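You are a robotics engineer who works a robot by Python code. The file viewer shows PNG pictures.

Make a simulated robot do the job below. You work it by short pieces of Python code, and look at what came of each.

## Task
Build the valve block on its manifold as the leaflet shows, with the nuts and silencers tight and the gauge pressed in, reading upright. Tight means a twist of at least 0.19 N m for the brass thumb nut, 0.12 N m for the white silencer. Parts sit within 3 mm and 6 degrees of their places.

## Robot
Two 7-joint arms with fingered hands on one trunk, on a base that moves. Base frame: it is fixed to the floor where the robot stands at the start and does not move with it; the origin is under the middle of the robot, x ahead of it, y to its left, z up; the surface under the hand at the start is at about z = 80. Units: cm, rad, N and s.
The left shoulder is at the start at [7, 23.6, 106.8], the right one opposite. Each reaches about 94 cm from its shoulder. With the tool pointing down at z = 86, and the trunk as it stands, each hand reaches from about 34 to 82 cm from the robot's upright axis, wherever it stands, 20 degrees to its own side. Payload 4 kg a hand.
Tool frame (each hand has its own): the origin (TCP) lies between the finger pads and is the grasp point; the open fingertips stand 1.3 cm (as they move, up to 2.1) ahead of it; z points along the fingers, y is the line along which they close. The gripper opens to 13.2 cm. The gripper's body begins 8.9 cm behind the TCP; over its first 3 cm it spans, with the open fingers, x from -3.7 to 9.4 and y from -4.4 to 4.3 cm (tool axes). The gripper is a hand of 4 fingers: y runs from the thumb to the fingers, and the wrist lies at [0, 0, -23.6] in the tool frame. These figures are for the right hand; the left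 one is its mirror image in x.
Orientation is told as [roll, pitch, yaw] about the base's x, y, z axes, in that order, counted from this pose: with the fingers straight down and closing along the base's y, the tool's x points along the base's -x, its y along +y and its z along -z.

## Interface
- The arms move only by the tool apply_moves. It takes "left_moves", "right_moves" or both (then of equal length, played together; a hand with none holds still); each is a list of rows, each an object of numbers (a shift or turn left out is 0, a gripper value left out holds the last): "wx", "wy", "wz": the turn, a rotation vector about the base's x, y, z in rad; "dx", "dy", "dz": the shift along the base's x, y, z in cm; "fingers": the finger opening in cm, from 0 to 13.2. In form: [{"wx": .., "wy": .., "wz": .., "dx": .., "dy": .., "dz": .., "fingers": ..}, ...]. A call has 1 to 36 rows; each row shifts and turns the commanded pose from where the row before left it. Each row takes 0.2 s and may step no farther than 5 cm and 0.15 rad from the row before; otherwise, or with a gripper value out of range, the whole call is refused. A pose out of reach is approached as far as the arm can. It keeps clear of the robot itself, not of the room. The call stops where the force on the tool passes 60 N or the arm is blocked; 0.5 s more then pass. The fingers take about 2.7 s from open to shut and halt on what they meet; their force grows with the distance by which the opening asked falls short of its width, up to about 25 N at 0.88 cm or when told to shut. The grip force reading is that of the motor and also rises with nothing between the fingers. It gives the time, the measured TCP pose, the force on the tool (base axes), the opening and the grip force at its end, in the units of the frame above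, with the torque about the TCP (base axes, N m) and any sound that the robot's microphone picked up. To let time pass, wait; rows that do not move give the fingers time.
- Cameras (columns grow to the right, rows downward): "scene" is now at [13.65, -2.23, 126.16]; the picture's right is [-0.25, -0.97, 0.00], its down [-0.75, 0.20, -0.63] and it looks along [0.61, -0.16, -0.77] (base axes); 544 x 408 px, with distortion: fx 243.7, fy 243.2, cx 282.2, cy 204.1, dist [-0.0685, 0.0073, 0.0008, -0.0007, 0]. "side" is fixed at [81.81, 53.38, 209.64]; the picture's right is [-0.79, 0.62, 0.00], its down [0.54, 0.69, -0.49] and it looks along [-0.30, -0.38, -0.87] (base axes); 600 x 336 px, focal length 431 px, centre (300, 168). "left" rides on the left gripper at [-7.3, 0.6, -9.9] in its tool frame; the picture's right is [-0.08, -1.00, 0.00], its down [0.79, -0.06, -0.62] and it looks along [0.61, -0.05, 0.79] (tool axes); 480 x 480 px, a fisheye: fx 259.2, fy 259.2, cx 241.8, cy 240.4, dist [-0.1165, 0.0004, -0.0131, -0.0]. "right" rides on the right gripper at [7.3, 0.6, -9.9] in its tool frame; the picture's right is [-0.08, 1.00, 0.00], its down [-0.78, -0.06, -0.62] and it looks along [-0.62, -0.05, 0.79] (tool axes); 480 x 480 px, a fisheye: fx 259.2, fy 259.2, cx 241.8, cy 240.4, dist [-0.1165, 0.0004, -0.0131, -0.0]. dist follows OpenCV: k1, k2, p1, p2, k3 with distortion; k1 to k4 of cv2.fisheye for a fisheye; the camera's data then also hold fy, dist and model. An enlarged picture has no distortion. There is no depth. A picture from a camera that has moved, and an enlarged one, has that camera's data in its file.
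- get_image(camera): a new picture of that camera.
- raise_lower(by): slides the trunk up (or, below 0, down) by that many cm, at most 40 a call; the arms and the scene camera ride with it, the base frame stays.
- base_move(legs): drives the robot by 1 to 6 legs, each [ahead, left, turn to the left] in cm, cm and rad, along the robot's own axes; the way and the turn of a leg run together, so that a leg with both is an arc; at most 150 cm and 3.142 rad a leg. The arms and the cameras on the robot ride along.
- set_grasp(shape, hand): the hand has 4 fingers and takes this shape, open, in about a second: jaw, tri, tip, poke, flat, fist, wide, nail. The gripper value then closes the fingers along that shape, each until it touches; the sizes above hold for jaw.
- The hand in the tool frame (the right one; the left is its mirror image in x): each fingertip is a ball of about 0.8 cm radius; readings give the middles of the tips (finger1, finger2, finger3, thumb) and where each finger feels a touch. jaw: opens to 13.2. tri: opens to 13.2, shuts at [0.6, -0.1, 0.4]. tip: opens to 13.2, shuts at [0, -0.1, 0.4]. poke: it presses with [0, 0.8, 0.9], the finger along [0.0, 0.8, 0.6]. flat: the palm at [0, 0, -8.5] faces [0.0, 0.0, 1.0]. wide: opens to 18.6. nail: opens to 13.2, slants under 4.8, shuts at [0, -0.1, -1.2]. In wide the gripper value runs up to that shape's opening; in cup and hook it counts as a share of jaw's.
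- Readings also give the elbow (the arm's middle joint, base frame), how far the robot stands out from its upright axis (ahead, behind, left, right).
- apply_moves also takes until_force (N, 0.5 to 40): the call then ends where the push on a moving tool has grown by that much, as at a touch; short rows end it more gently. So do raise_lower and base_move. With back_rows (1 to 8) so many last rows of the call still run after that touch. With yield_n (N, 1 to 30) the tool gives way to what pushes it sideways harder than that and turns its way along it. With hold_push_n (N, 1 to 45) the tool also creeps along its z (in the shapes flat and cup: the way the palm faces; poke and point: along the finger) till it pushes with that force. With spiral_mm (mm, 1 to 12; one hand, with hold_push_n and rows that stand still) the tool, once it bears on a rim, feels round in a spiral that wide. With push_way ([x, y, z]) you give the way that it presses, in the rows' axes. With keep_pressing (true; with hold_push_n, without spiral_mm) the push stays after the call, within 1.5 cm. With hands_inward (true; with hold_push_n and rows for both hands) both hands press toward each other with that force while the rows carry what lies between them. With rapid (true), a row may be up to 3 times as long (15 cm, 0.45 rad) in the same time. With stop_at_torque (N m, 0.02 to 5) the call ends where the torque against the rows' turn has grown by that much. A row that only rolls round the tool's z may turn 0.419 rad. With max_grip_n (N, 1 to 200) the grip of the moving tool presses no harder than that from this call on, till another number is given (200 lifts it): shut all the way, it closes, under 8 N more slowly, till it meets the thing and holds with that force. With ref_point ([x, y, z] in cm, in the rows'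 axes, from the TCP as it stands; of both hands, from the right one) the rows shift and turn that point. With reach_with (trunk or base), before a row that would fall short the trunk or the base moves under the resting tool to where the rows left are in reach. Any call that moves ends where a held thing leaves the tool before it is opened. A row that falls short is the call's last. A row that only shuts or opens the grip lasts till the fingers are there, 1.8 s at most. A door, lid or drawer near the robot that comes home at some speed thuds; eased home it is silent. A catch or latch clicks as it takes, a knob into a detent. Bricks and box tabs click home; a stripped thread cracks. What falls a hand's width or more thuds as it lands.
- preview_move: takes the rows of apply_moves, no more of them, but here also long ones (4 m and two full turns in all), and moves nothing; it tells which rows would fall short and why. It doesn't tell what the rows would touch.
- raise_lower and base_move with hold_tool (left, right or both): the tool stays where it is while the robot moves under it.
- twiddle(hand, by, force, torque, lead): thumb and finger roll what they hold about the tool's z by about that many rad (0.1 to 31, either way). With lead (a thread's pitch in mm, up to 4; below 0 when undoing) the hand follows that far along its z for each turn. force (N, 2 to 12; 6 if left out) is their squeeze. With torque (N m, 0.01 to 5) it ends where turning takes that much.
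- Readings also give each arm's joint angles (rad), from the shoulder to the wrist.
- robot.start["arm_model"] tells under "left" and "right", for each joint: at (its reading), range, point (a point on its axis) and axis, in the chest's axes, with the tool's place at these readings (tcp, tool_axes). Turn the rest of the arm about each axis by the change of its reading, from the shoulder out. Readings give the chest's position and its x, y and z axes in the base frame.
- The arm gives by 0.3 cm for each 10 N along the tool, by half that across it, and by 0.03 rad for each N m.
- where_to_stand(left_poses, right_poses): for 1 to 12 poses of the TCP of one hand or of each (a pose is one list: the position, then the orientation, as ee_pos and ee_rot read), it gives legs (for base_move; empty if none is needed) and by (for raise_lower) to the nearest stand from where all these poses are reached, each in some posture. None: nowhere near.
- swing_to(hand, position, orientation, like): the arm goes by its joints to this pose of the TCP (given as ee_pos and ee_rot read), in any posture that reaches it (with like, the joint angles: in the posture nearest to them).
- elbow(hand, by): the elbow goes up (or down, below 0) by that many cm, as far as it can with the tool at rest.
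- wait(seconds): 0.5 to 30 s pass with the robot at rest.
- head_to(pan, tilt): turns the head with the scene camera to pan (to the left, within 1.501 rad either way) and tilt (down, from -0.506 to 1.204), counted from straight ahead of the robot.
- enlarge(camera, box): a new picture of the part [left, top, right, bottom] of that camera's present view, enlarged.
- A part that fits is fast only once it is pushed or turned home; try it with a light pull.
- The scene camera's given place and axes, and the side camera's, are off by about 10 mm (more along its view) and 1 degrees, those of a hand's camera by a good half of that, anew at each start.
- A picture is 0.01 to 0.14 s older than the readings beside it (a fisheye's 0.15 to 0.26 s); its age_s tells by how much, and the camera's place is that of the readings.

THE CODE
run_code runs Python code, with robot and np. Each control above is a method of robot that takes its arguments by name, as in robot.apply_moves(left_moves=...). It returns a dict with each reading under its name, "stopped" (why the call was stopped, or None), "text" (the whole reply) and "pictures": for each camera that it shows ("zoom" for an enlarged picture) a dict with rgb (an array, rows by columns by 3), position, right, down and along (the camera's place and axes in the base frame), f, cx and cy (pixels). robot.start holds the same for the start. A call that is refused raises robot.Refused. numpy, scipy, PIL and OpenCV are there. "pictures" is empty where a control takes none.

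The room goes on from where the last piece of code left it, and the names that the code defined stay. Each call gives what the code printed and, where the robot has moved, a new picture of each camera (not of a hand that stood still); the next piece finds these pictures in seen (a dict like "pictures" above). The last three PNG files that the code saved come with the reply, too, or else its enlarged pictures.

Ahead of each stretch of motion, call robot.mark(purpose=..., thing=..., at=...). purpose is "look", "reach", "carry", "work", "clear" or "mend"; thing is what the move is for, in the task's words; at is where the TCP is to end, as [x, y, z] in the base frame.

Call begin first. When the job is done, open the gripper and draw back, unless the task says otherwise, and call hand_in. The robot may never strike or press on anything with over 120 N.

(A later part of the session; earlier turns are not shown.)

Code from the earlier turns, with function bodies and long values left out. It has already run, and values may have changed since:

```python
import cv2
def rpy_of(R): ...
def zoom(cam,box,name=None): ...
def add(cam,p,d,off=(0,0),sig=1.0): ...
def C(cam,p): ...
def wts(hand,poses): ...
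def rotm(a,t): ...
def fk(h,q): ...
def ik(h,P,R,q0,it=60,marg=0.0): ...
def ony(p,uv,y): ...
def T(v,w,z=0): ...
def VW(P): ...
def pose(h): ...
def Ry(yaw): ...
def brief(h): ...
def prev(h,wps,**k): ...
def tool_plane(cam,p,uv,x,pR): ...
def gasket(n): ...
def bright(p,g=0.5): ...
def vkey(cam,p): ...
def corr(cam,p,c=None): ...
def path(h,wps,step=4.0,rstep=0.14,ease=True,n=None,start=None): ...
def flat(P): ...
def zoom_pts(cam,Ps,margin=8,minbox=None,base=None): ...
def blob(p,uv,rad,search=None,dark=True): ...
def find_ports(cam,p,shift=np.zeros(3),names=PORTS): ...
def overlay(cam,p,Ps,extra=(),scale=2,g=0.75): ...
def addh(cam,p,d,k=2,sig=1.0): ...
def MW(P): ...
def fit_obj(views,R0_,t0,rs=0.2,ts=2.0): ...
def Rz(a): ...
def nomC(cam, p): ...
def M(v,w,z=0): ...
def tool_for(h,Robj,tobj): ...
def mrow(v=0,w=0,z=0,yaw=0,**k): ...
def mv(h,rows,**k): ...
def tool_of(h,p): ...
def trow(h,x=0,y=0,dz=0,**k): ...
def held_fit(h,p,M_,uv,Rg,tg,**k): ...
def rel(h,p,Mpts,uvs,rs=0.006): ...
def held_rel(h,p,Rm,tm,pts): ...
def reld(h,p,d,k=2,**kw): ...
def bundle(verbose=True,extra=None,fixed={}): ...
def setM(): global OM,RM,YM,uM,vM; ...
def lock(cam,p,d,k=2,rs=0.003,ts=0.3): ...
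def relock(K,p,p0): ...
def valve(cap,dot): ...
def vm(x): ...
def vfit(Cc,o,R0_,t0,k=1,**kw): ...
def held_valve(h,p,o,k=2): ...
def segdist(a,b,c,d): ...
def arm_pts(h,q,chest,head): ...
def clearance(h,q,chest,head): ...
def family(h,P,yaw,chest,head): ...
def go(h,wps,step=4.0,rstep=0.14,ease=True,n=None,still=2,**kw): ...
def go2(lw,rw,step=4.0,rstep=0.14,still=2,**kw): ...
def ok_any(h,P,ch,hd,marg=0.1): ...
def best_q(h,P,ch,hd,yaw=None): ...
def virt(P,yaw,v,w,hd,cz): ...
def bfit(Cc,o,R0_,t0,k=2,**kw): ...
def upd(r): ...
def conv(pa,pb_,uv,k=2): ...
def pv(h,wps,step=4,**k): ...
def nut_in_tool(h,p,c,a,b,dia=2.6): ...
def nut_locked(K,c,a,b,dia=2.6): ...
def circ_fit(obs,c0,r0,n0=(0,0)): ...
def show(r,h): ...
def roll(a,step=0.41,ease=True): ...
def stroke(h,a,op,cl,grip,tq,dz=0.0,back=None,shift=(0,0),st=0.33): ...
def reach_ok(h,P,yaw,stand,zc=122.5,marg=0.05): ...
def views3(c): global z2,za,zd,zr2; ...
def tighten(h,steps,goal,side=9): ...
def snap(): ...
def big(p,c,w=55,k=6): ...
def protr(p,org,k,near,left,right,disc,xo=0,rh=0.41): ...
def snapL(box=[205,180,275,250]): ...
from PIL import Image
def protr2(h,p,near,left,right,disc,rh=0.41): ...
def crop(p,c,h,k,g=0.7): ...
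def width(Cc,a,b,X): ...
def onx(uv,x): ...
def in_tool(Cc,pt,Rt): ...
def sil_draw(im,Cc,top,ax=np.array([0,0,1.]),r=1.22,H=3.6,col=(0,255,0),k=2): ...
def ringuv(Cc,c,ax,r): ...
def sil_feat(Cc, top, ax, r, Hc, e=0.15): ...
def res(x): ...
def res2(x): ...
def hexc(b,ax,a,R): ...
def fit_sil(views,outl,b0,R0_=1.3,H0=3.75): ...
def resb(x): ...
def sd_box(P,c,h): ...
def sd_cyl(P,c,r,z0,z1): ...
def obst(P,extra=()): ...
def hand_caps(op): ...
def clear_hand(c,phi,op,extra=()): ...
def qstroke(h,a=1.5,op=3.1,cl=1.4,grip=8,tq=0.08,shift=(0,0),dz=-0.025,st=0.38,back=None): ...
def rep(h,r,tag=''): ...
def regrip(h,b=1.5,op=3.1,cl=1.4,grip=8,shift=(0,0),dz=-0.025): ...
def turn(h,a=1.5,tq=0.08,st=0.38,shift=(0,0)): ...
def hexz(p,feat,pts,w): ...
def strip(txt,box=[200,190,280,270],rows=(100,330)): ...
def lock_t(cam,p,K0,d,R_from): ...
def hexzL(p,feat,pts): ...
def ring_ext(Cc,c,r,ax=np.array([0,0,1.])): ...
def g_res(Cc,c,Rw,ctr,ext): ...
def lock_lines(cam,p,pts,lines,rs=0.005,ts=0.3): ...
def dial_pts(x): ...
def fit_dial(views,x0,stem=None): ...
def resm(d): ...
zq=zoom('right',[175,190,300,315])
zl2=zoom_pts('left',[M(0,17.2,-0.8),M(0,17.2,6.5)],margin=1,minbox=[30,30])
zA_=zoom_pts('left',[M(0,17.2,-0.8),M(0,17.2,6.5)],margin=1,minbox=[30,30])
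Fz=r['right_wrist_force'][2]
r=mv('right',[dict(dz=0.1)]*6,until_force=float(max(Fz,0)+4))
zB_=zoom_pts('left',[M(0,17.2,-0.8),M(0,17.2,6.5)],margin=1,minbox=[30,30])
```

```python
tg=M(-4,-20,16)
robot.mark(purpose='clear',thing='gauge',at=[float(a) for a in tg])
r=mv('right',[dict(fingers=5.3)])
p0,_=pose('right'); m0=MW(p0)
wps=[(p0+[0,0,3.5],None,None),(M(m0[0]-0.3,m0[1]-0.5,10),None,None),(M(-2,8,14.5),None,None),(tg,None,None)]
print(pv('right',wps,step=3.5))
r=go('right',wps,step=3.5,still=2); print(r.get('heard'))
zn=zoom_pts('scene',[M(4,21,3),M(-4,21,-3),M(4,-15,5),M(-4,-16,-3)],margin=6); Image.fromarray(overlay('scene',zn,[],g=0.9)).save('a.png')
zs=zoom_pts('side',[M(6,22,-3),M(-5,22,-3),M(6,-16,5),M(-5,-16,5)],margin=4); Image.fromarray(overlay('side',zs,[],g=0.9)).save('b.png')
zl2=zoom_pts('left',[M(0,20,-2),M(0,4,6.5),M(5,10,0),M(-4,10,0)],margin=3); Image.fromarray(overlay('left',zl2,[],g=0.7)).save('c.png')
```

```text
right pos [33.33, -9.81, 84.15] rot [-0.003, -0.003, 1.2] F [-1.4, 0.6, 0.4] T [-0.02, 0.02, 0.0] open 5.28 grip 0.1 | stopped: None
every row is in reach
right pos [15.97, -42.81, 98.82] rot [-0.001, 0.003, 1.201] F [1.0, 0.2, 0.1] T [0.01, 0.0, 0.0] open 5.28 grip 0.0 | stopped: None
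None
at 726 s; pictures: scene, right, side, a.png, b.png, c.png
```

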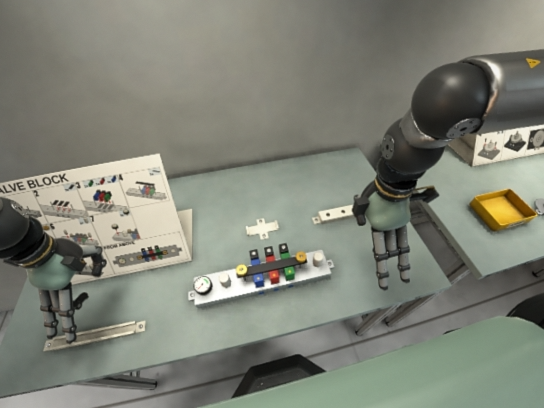

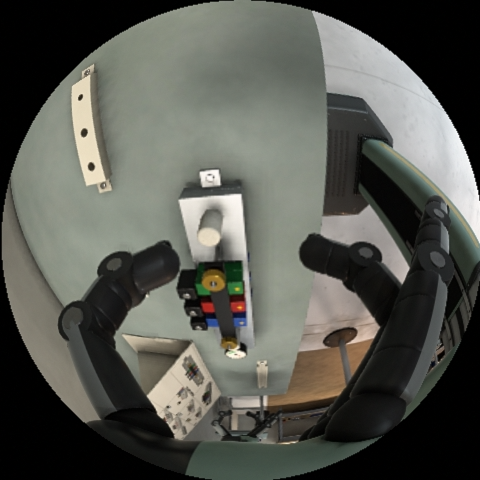

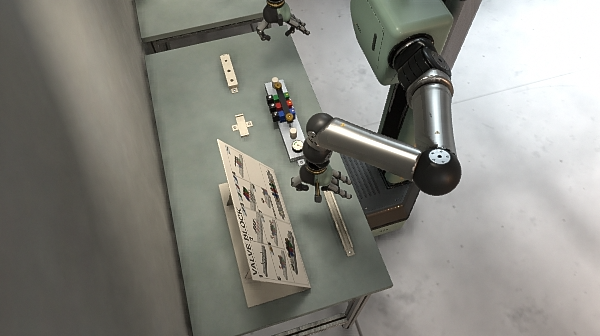

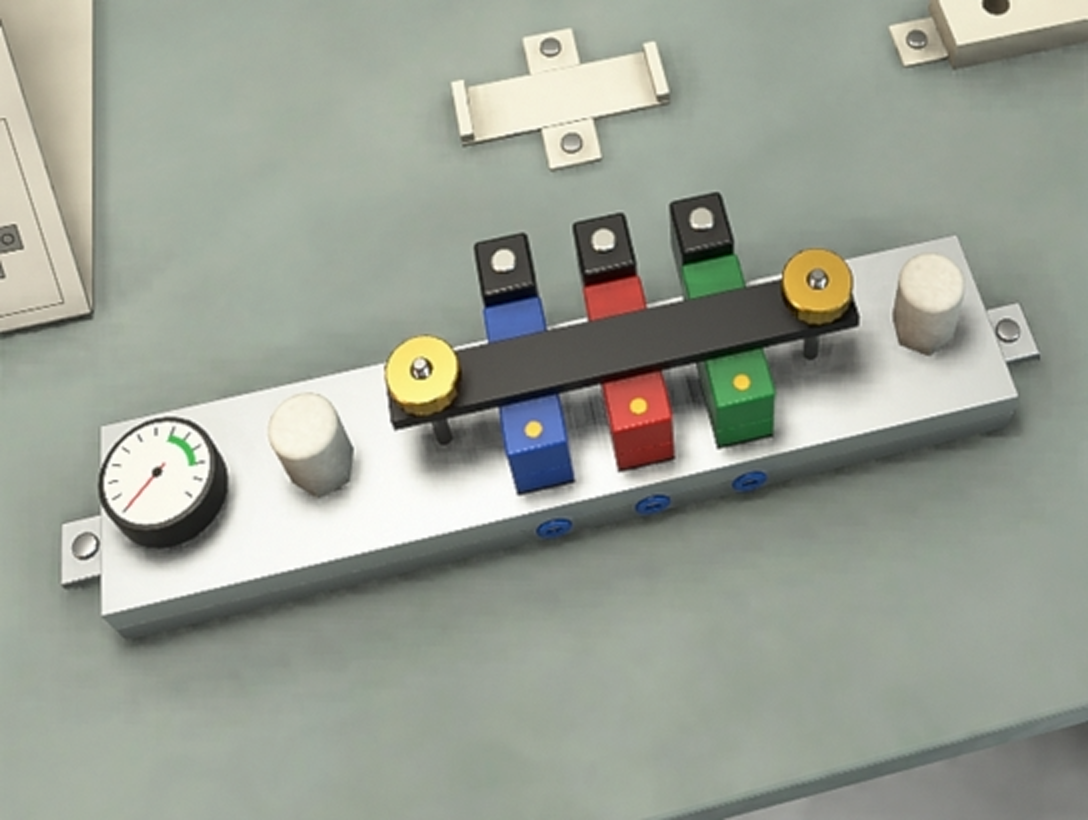

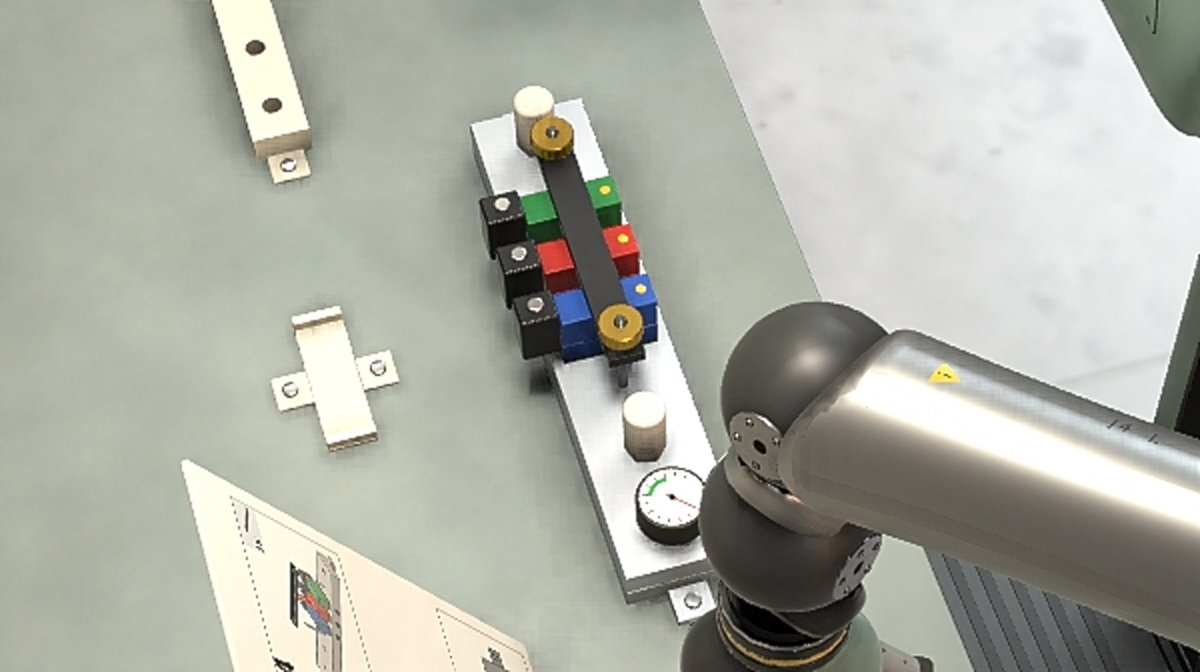

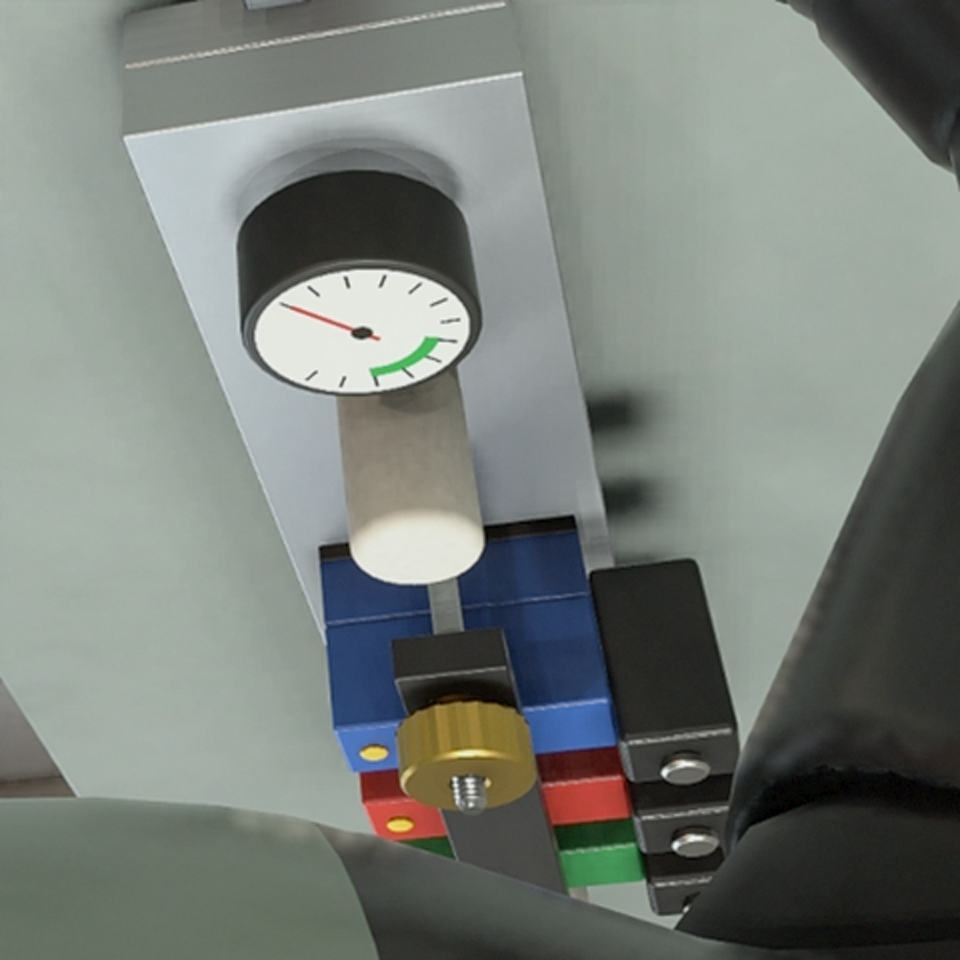

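```python
KLf=lock('left',zl2,{'cFL':(523,72),'cNL':(125,137),'sL':(470,807),'bd':(373,752),'rd':(400,825),'bc':(685,770),'rc':(695,843)},rs=0.01)
KNf=lock('scene',zn,{'cNL':(102,613),'cFL':(101,427),'cNR':(1019,397),'cFR':(958,236),'sL':(419,364),'sR':(818,275),'bd':(533,429),'rd':(638,406),'gd':(741,382),'bc':(504,260),'rc':(603,240),'gc':(701,219)},rs=0.01)
tL=[(280,303),(308,286),(347,277),(385,275),(421,283),(447,299),(459,320),(457,342),(441,362),(413,378),(378,386),(342,387),(307,381)]
tN=[(123,511)]+[None]*11+[(186,494)]
tN[12]=None
sf=fit_dial([(KLf,tL,(362,332),1.5),(KNf,tN,(157,472),1.5)],[0,17.2,2.6,0.001,0.001,0.001,1.68]); print('dial',sf.x.round(3),'deg',np.degrees(sf.x[3:6]).round(1),np.abs(sf.fun).max().round(1))
ims=[cv2.resize(np.ascontiguousarray(bright(globals()[k],0.9)),(544,408)) for k in ['zA','zB','zC','zD','zE','zF']]
Image.fromarray(np.vstack([np.hstack(ims[:3]),np.hstack(ims[3:])])).save('a.png')
zr_=zoom('right',[170,255,260,370]); Image.fromarray(overlay('right',zr_,[],g=0.7)).save('b.png')
```

```text
left lock rms 0.61 [ 0.006 -0.006  0.003 -0.224 -0.053  0.287]
scene lock rms 0.37 [ 0.001 -0.004  0.004 -0.151 -0.13  -0.012]
dial [-0.015 17.235  2.77  -0.003 -0.008 -0.002  1.693] deg [-0.2 -0.5 -0.1] 1.3
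at 726 s; pictures: a.png, b.png
```

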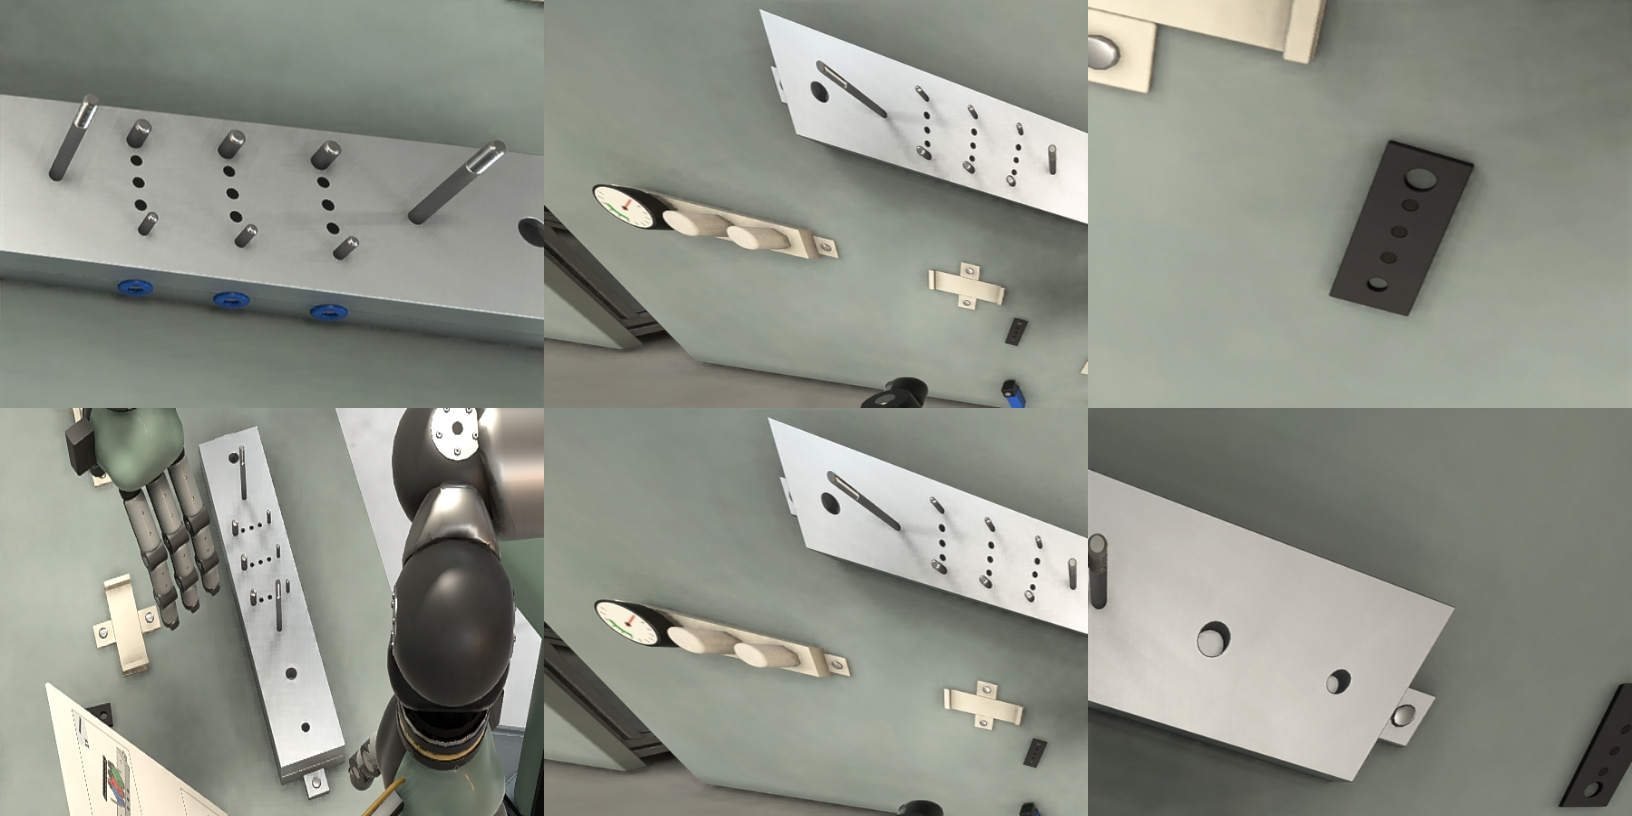

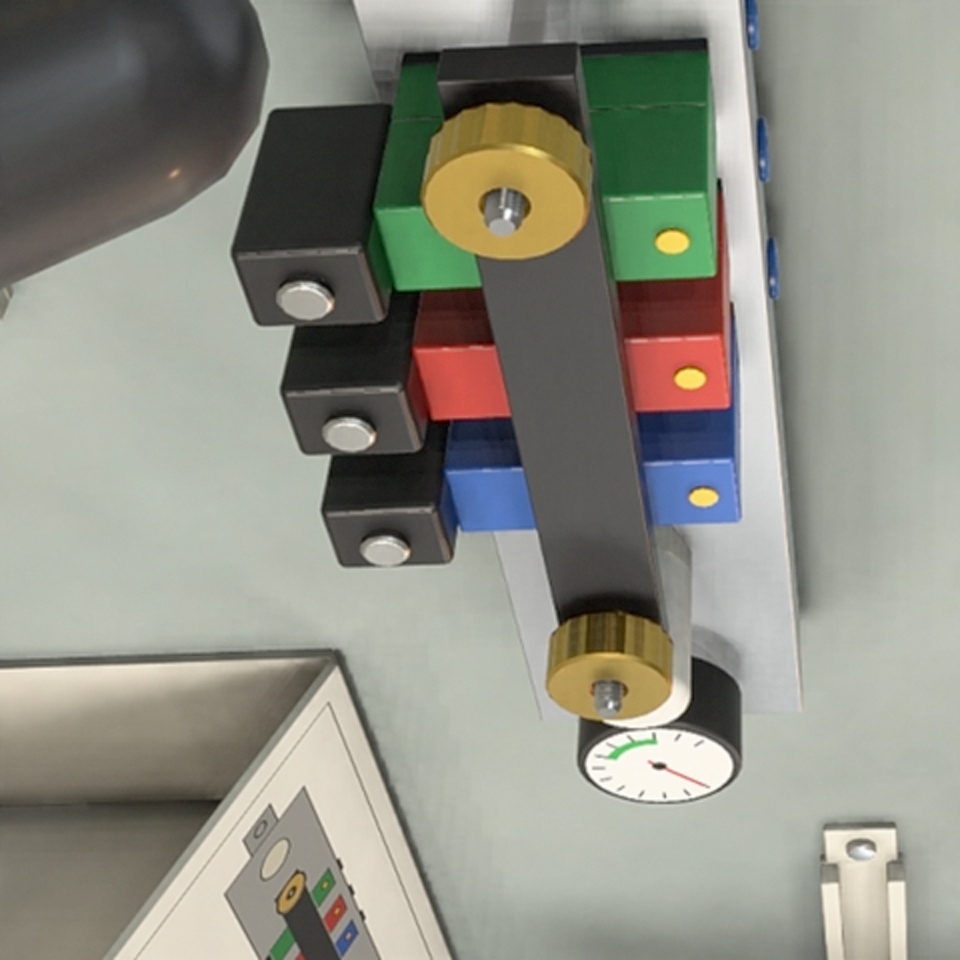

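```python
ims=[cv2.resize(np.ascontiguousarray(bright(globals()[k],0.9)),(544,408)) for k in ['zm','zs1','zs2','zs3']]
Image.fromarray(np.vstack([np.hstack(ims[:2]),np.hstack(ims[2:])])).save('a.png')
z7=zoom('side',[262,228,292,282]); Image.fromarray(np.rot90(overlay('side',z7,[],g=0.9),-1).copy()).save('b.png')
pl=robot.get_image(camera='left')['pictures']['left']; Image.fromarray(overlay('left',pl,[],g=0.8)).save('c.png')
```

```text
at 726 s; pictures: a.png, b.png, c.png
```

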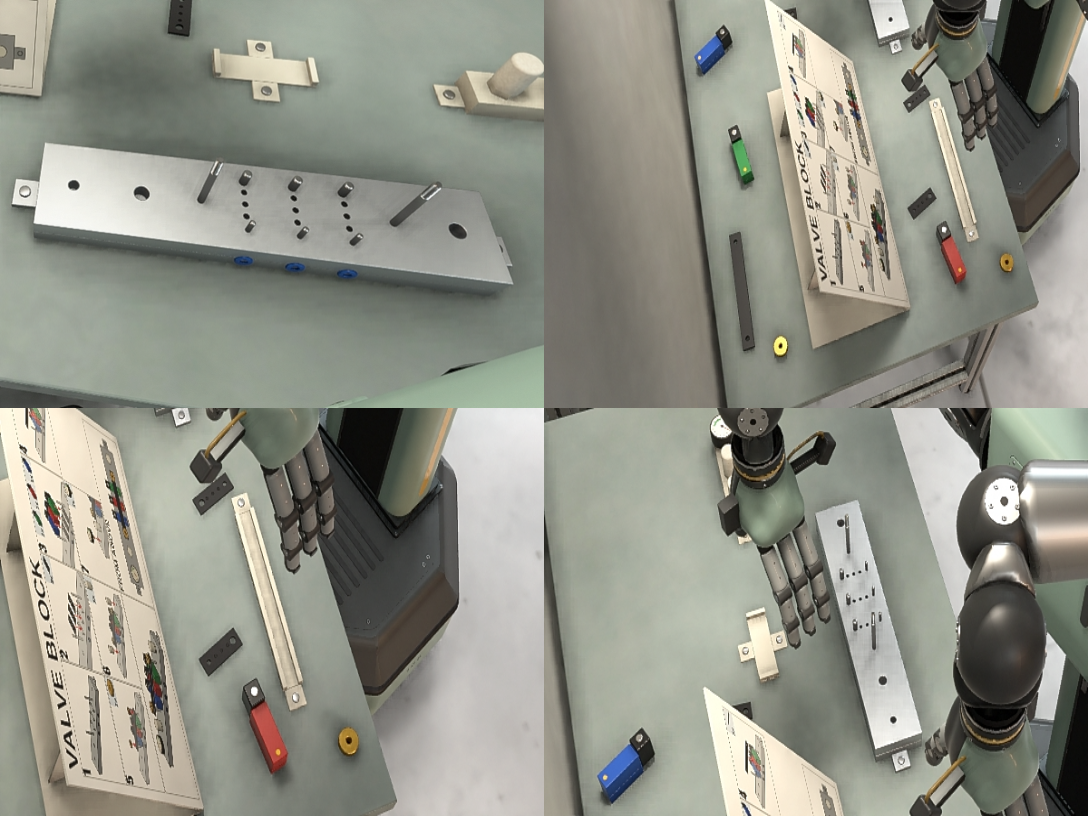

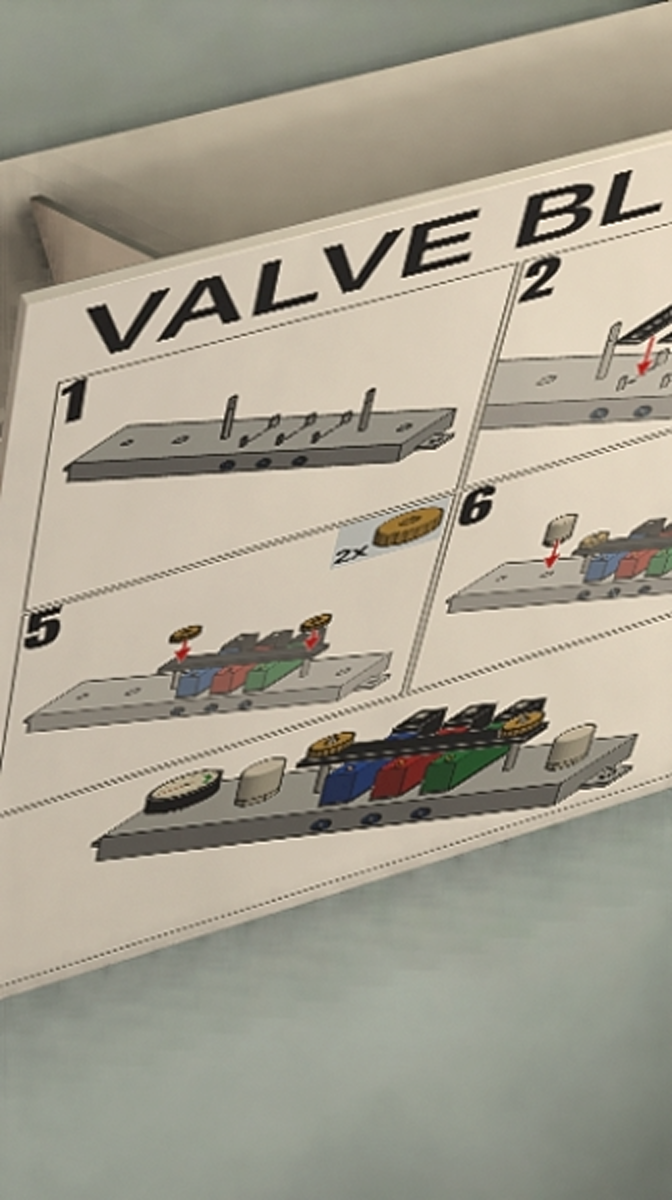

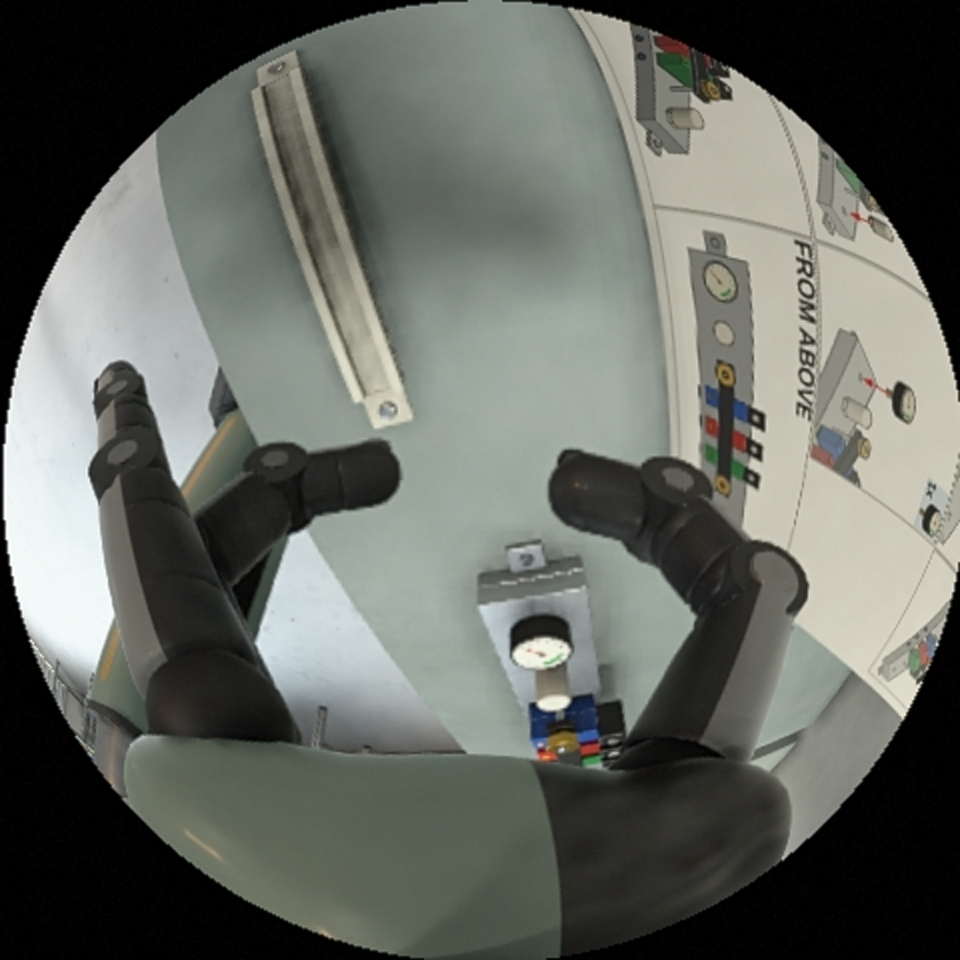

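Request:
hand_in()

```text
Handed in.
```

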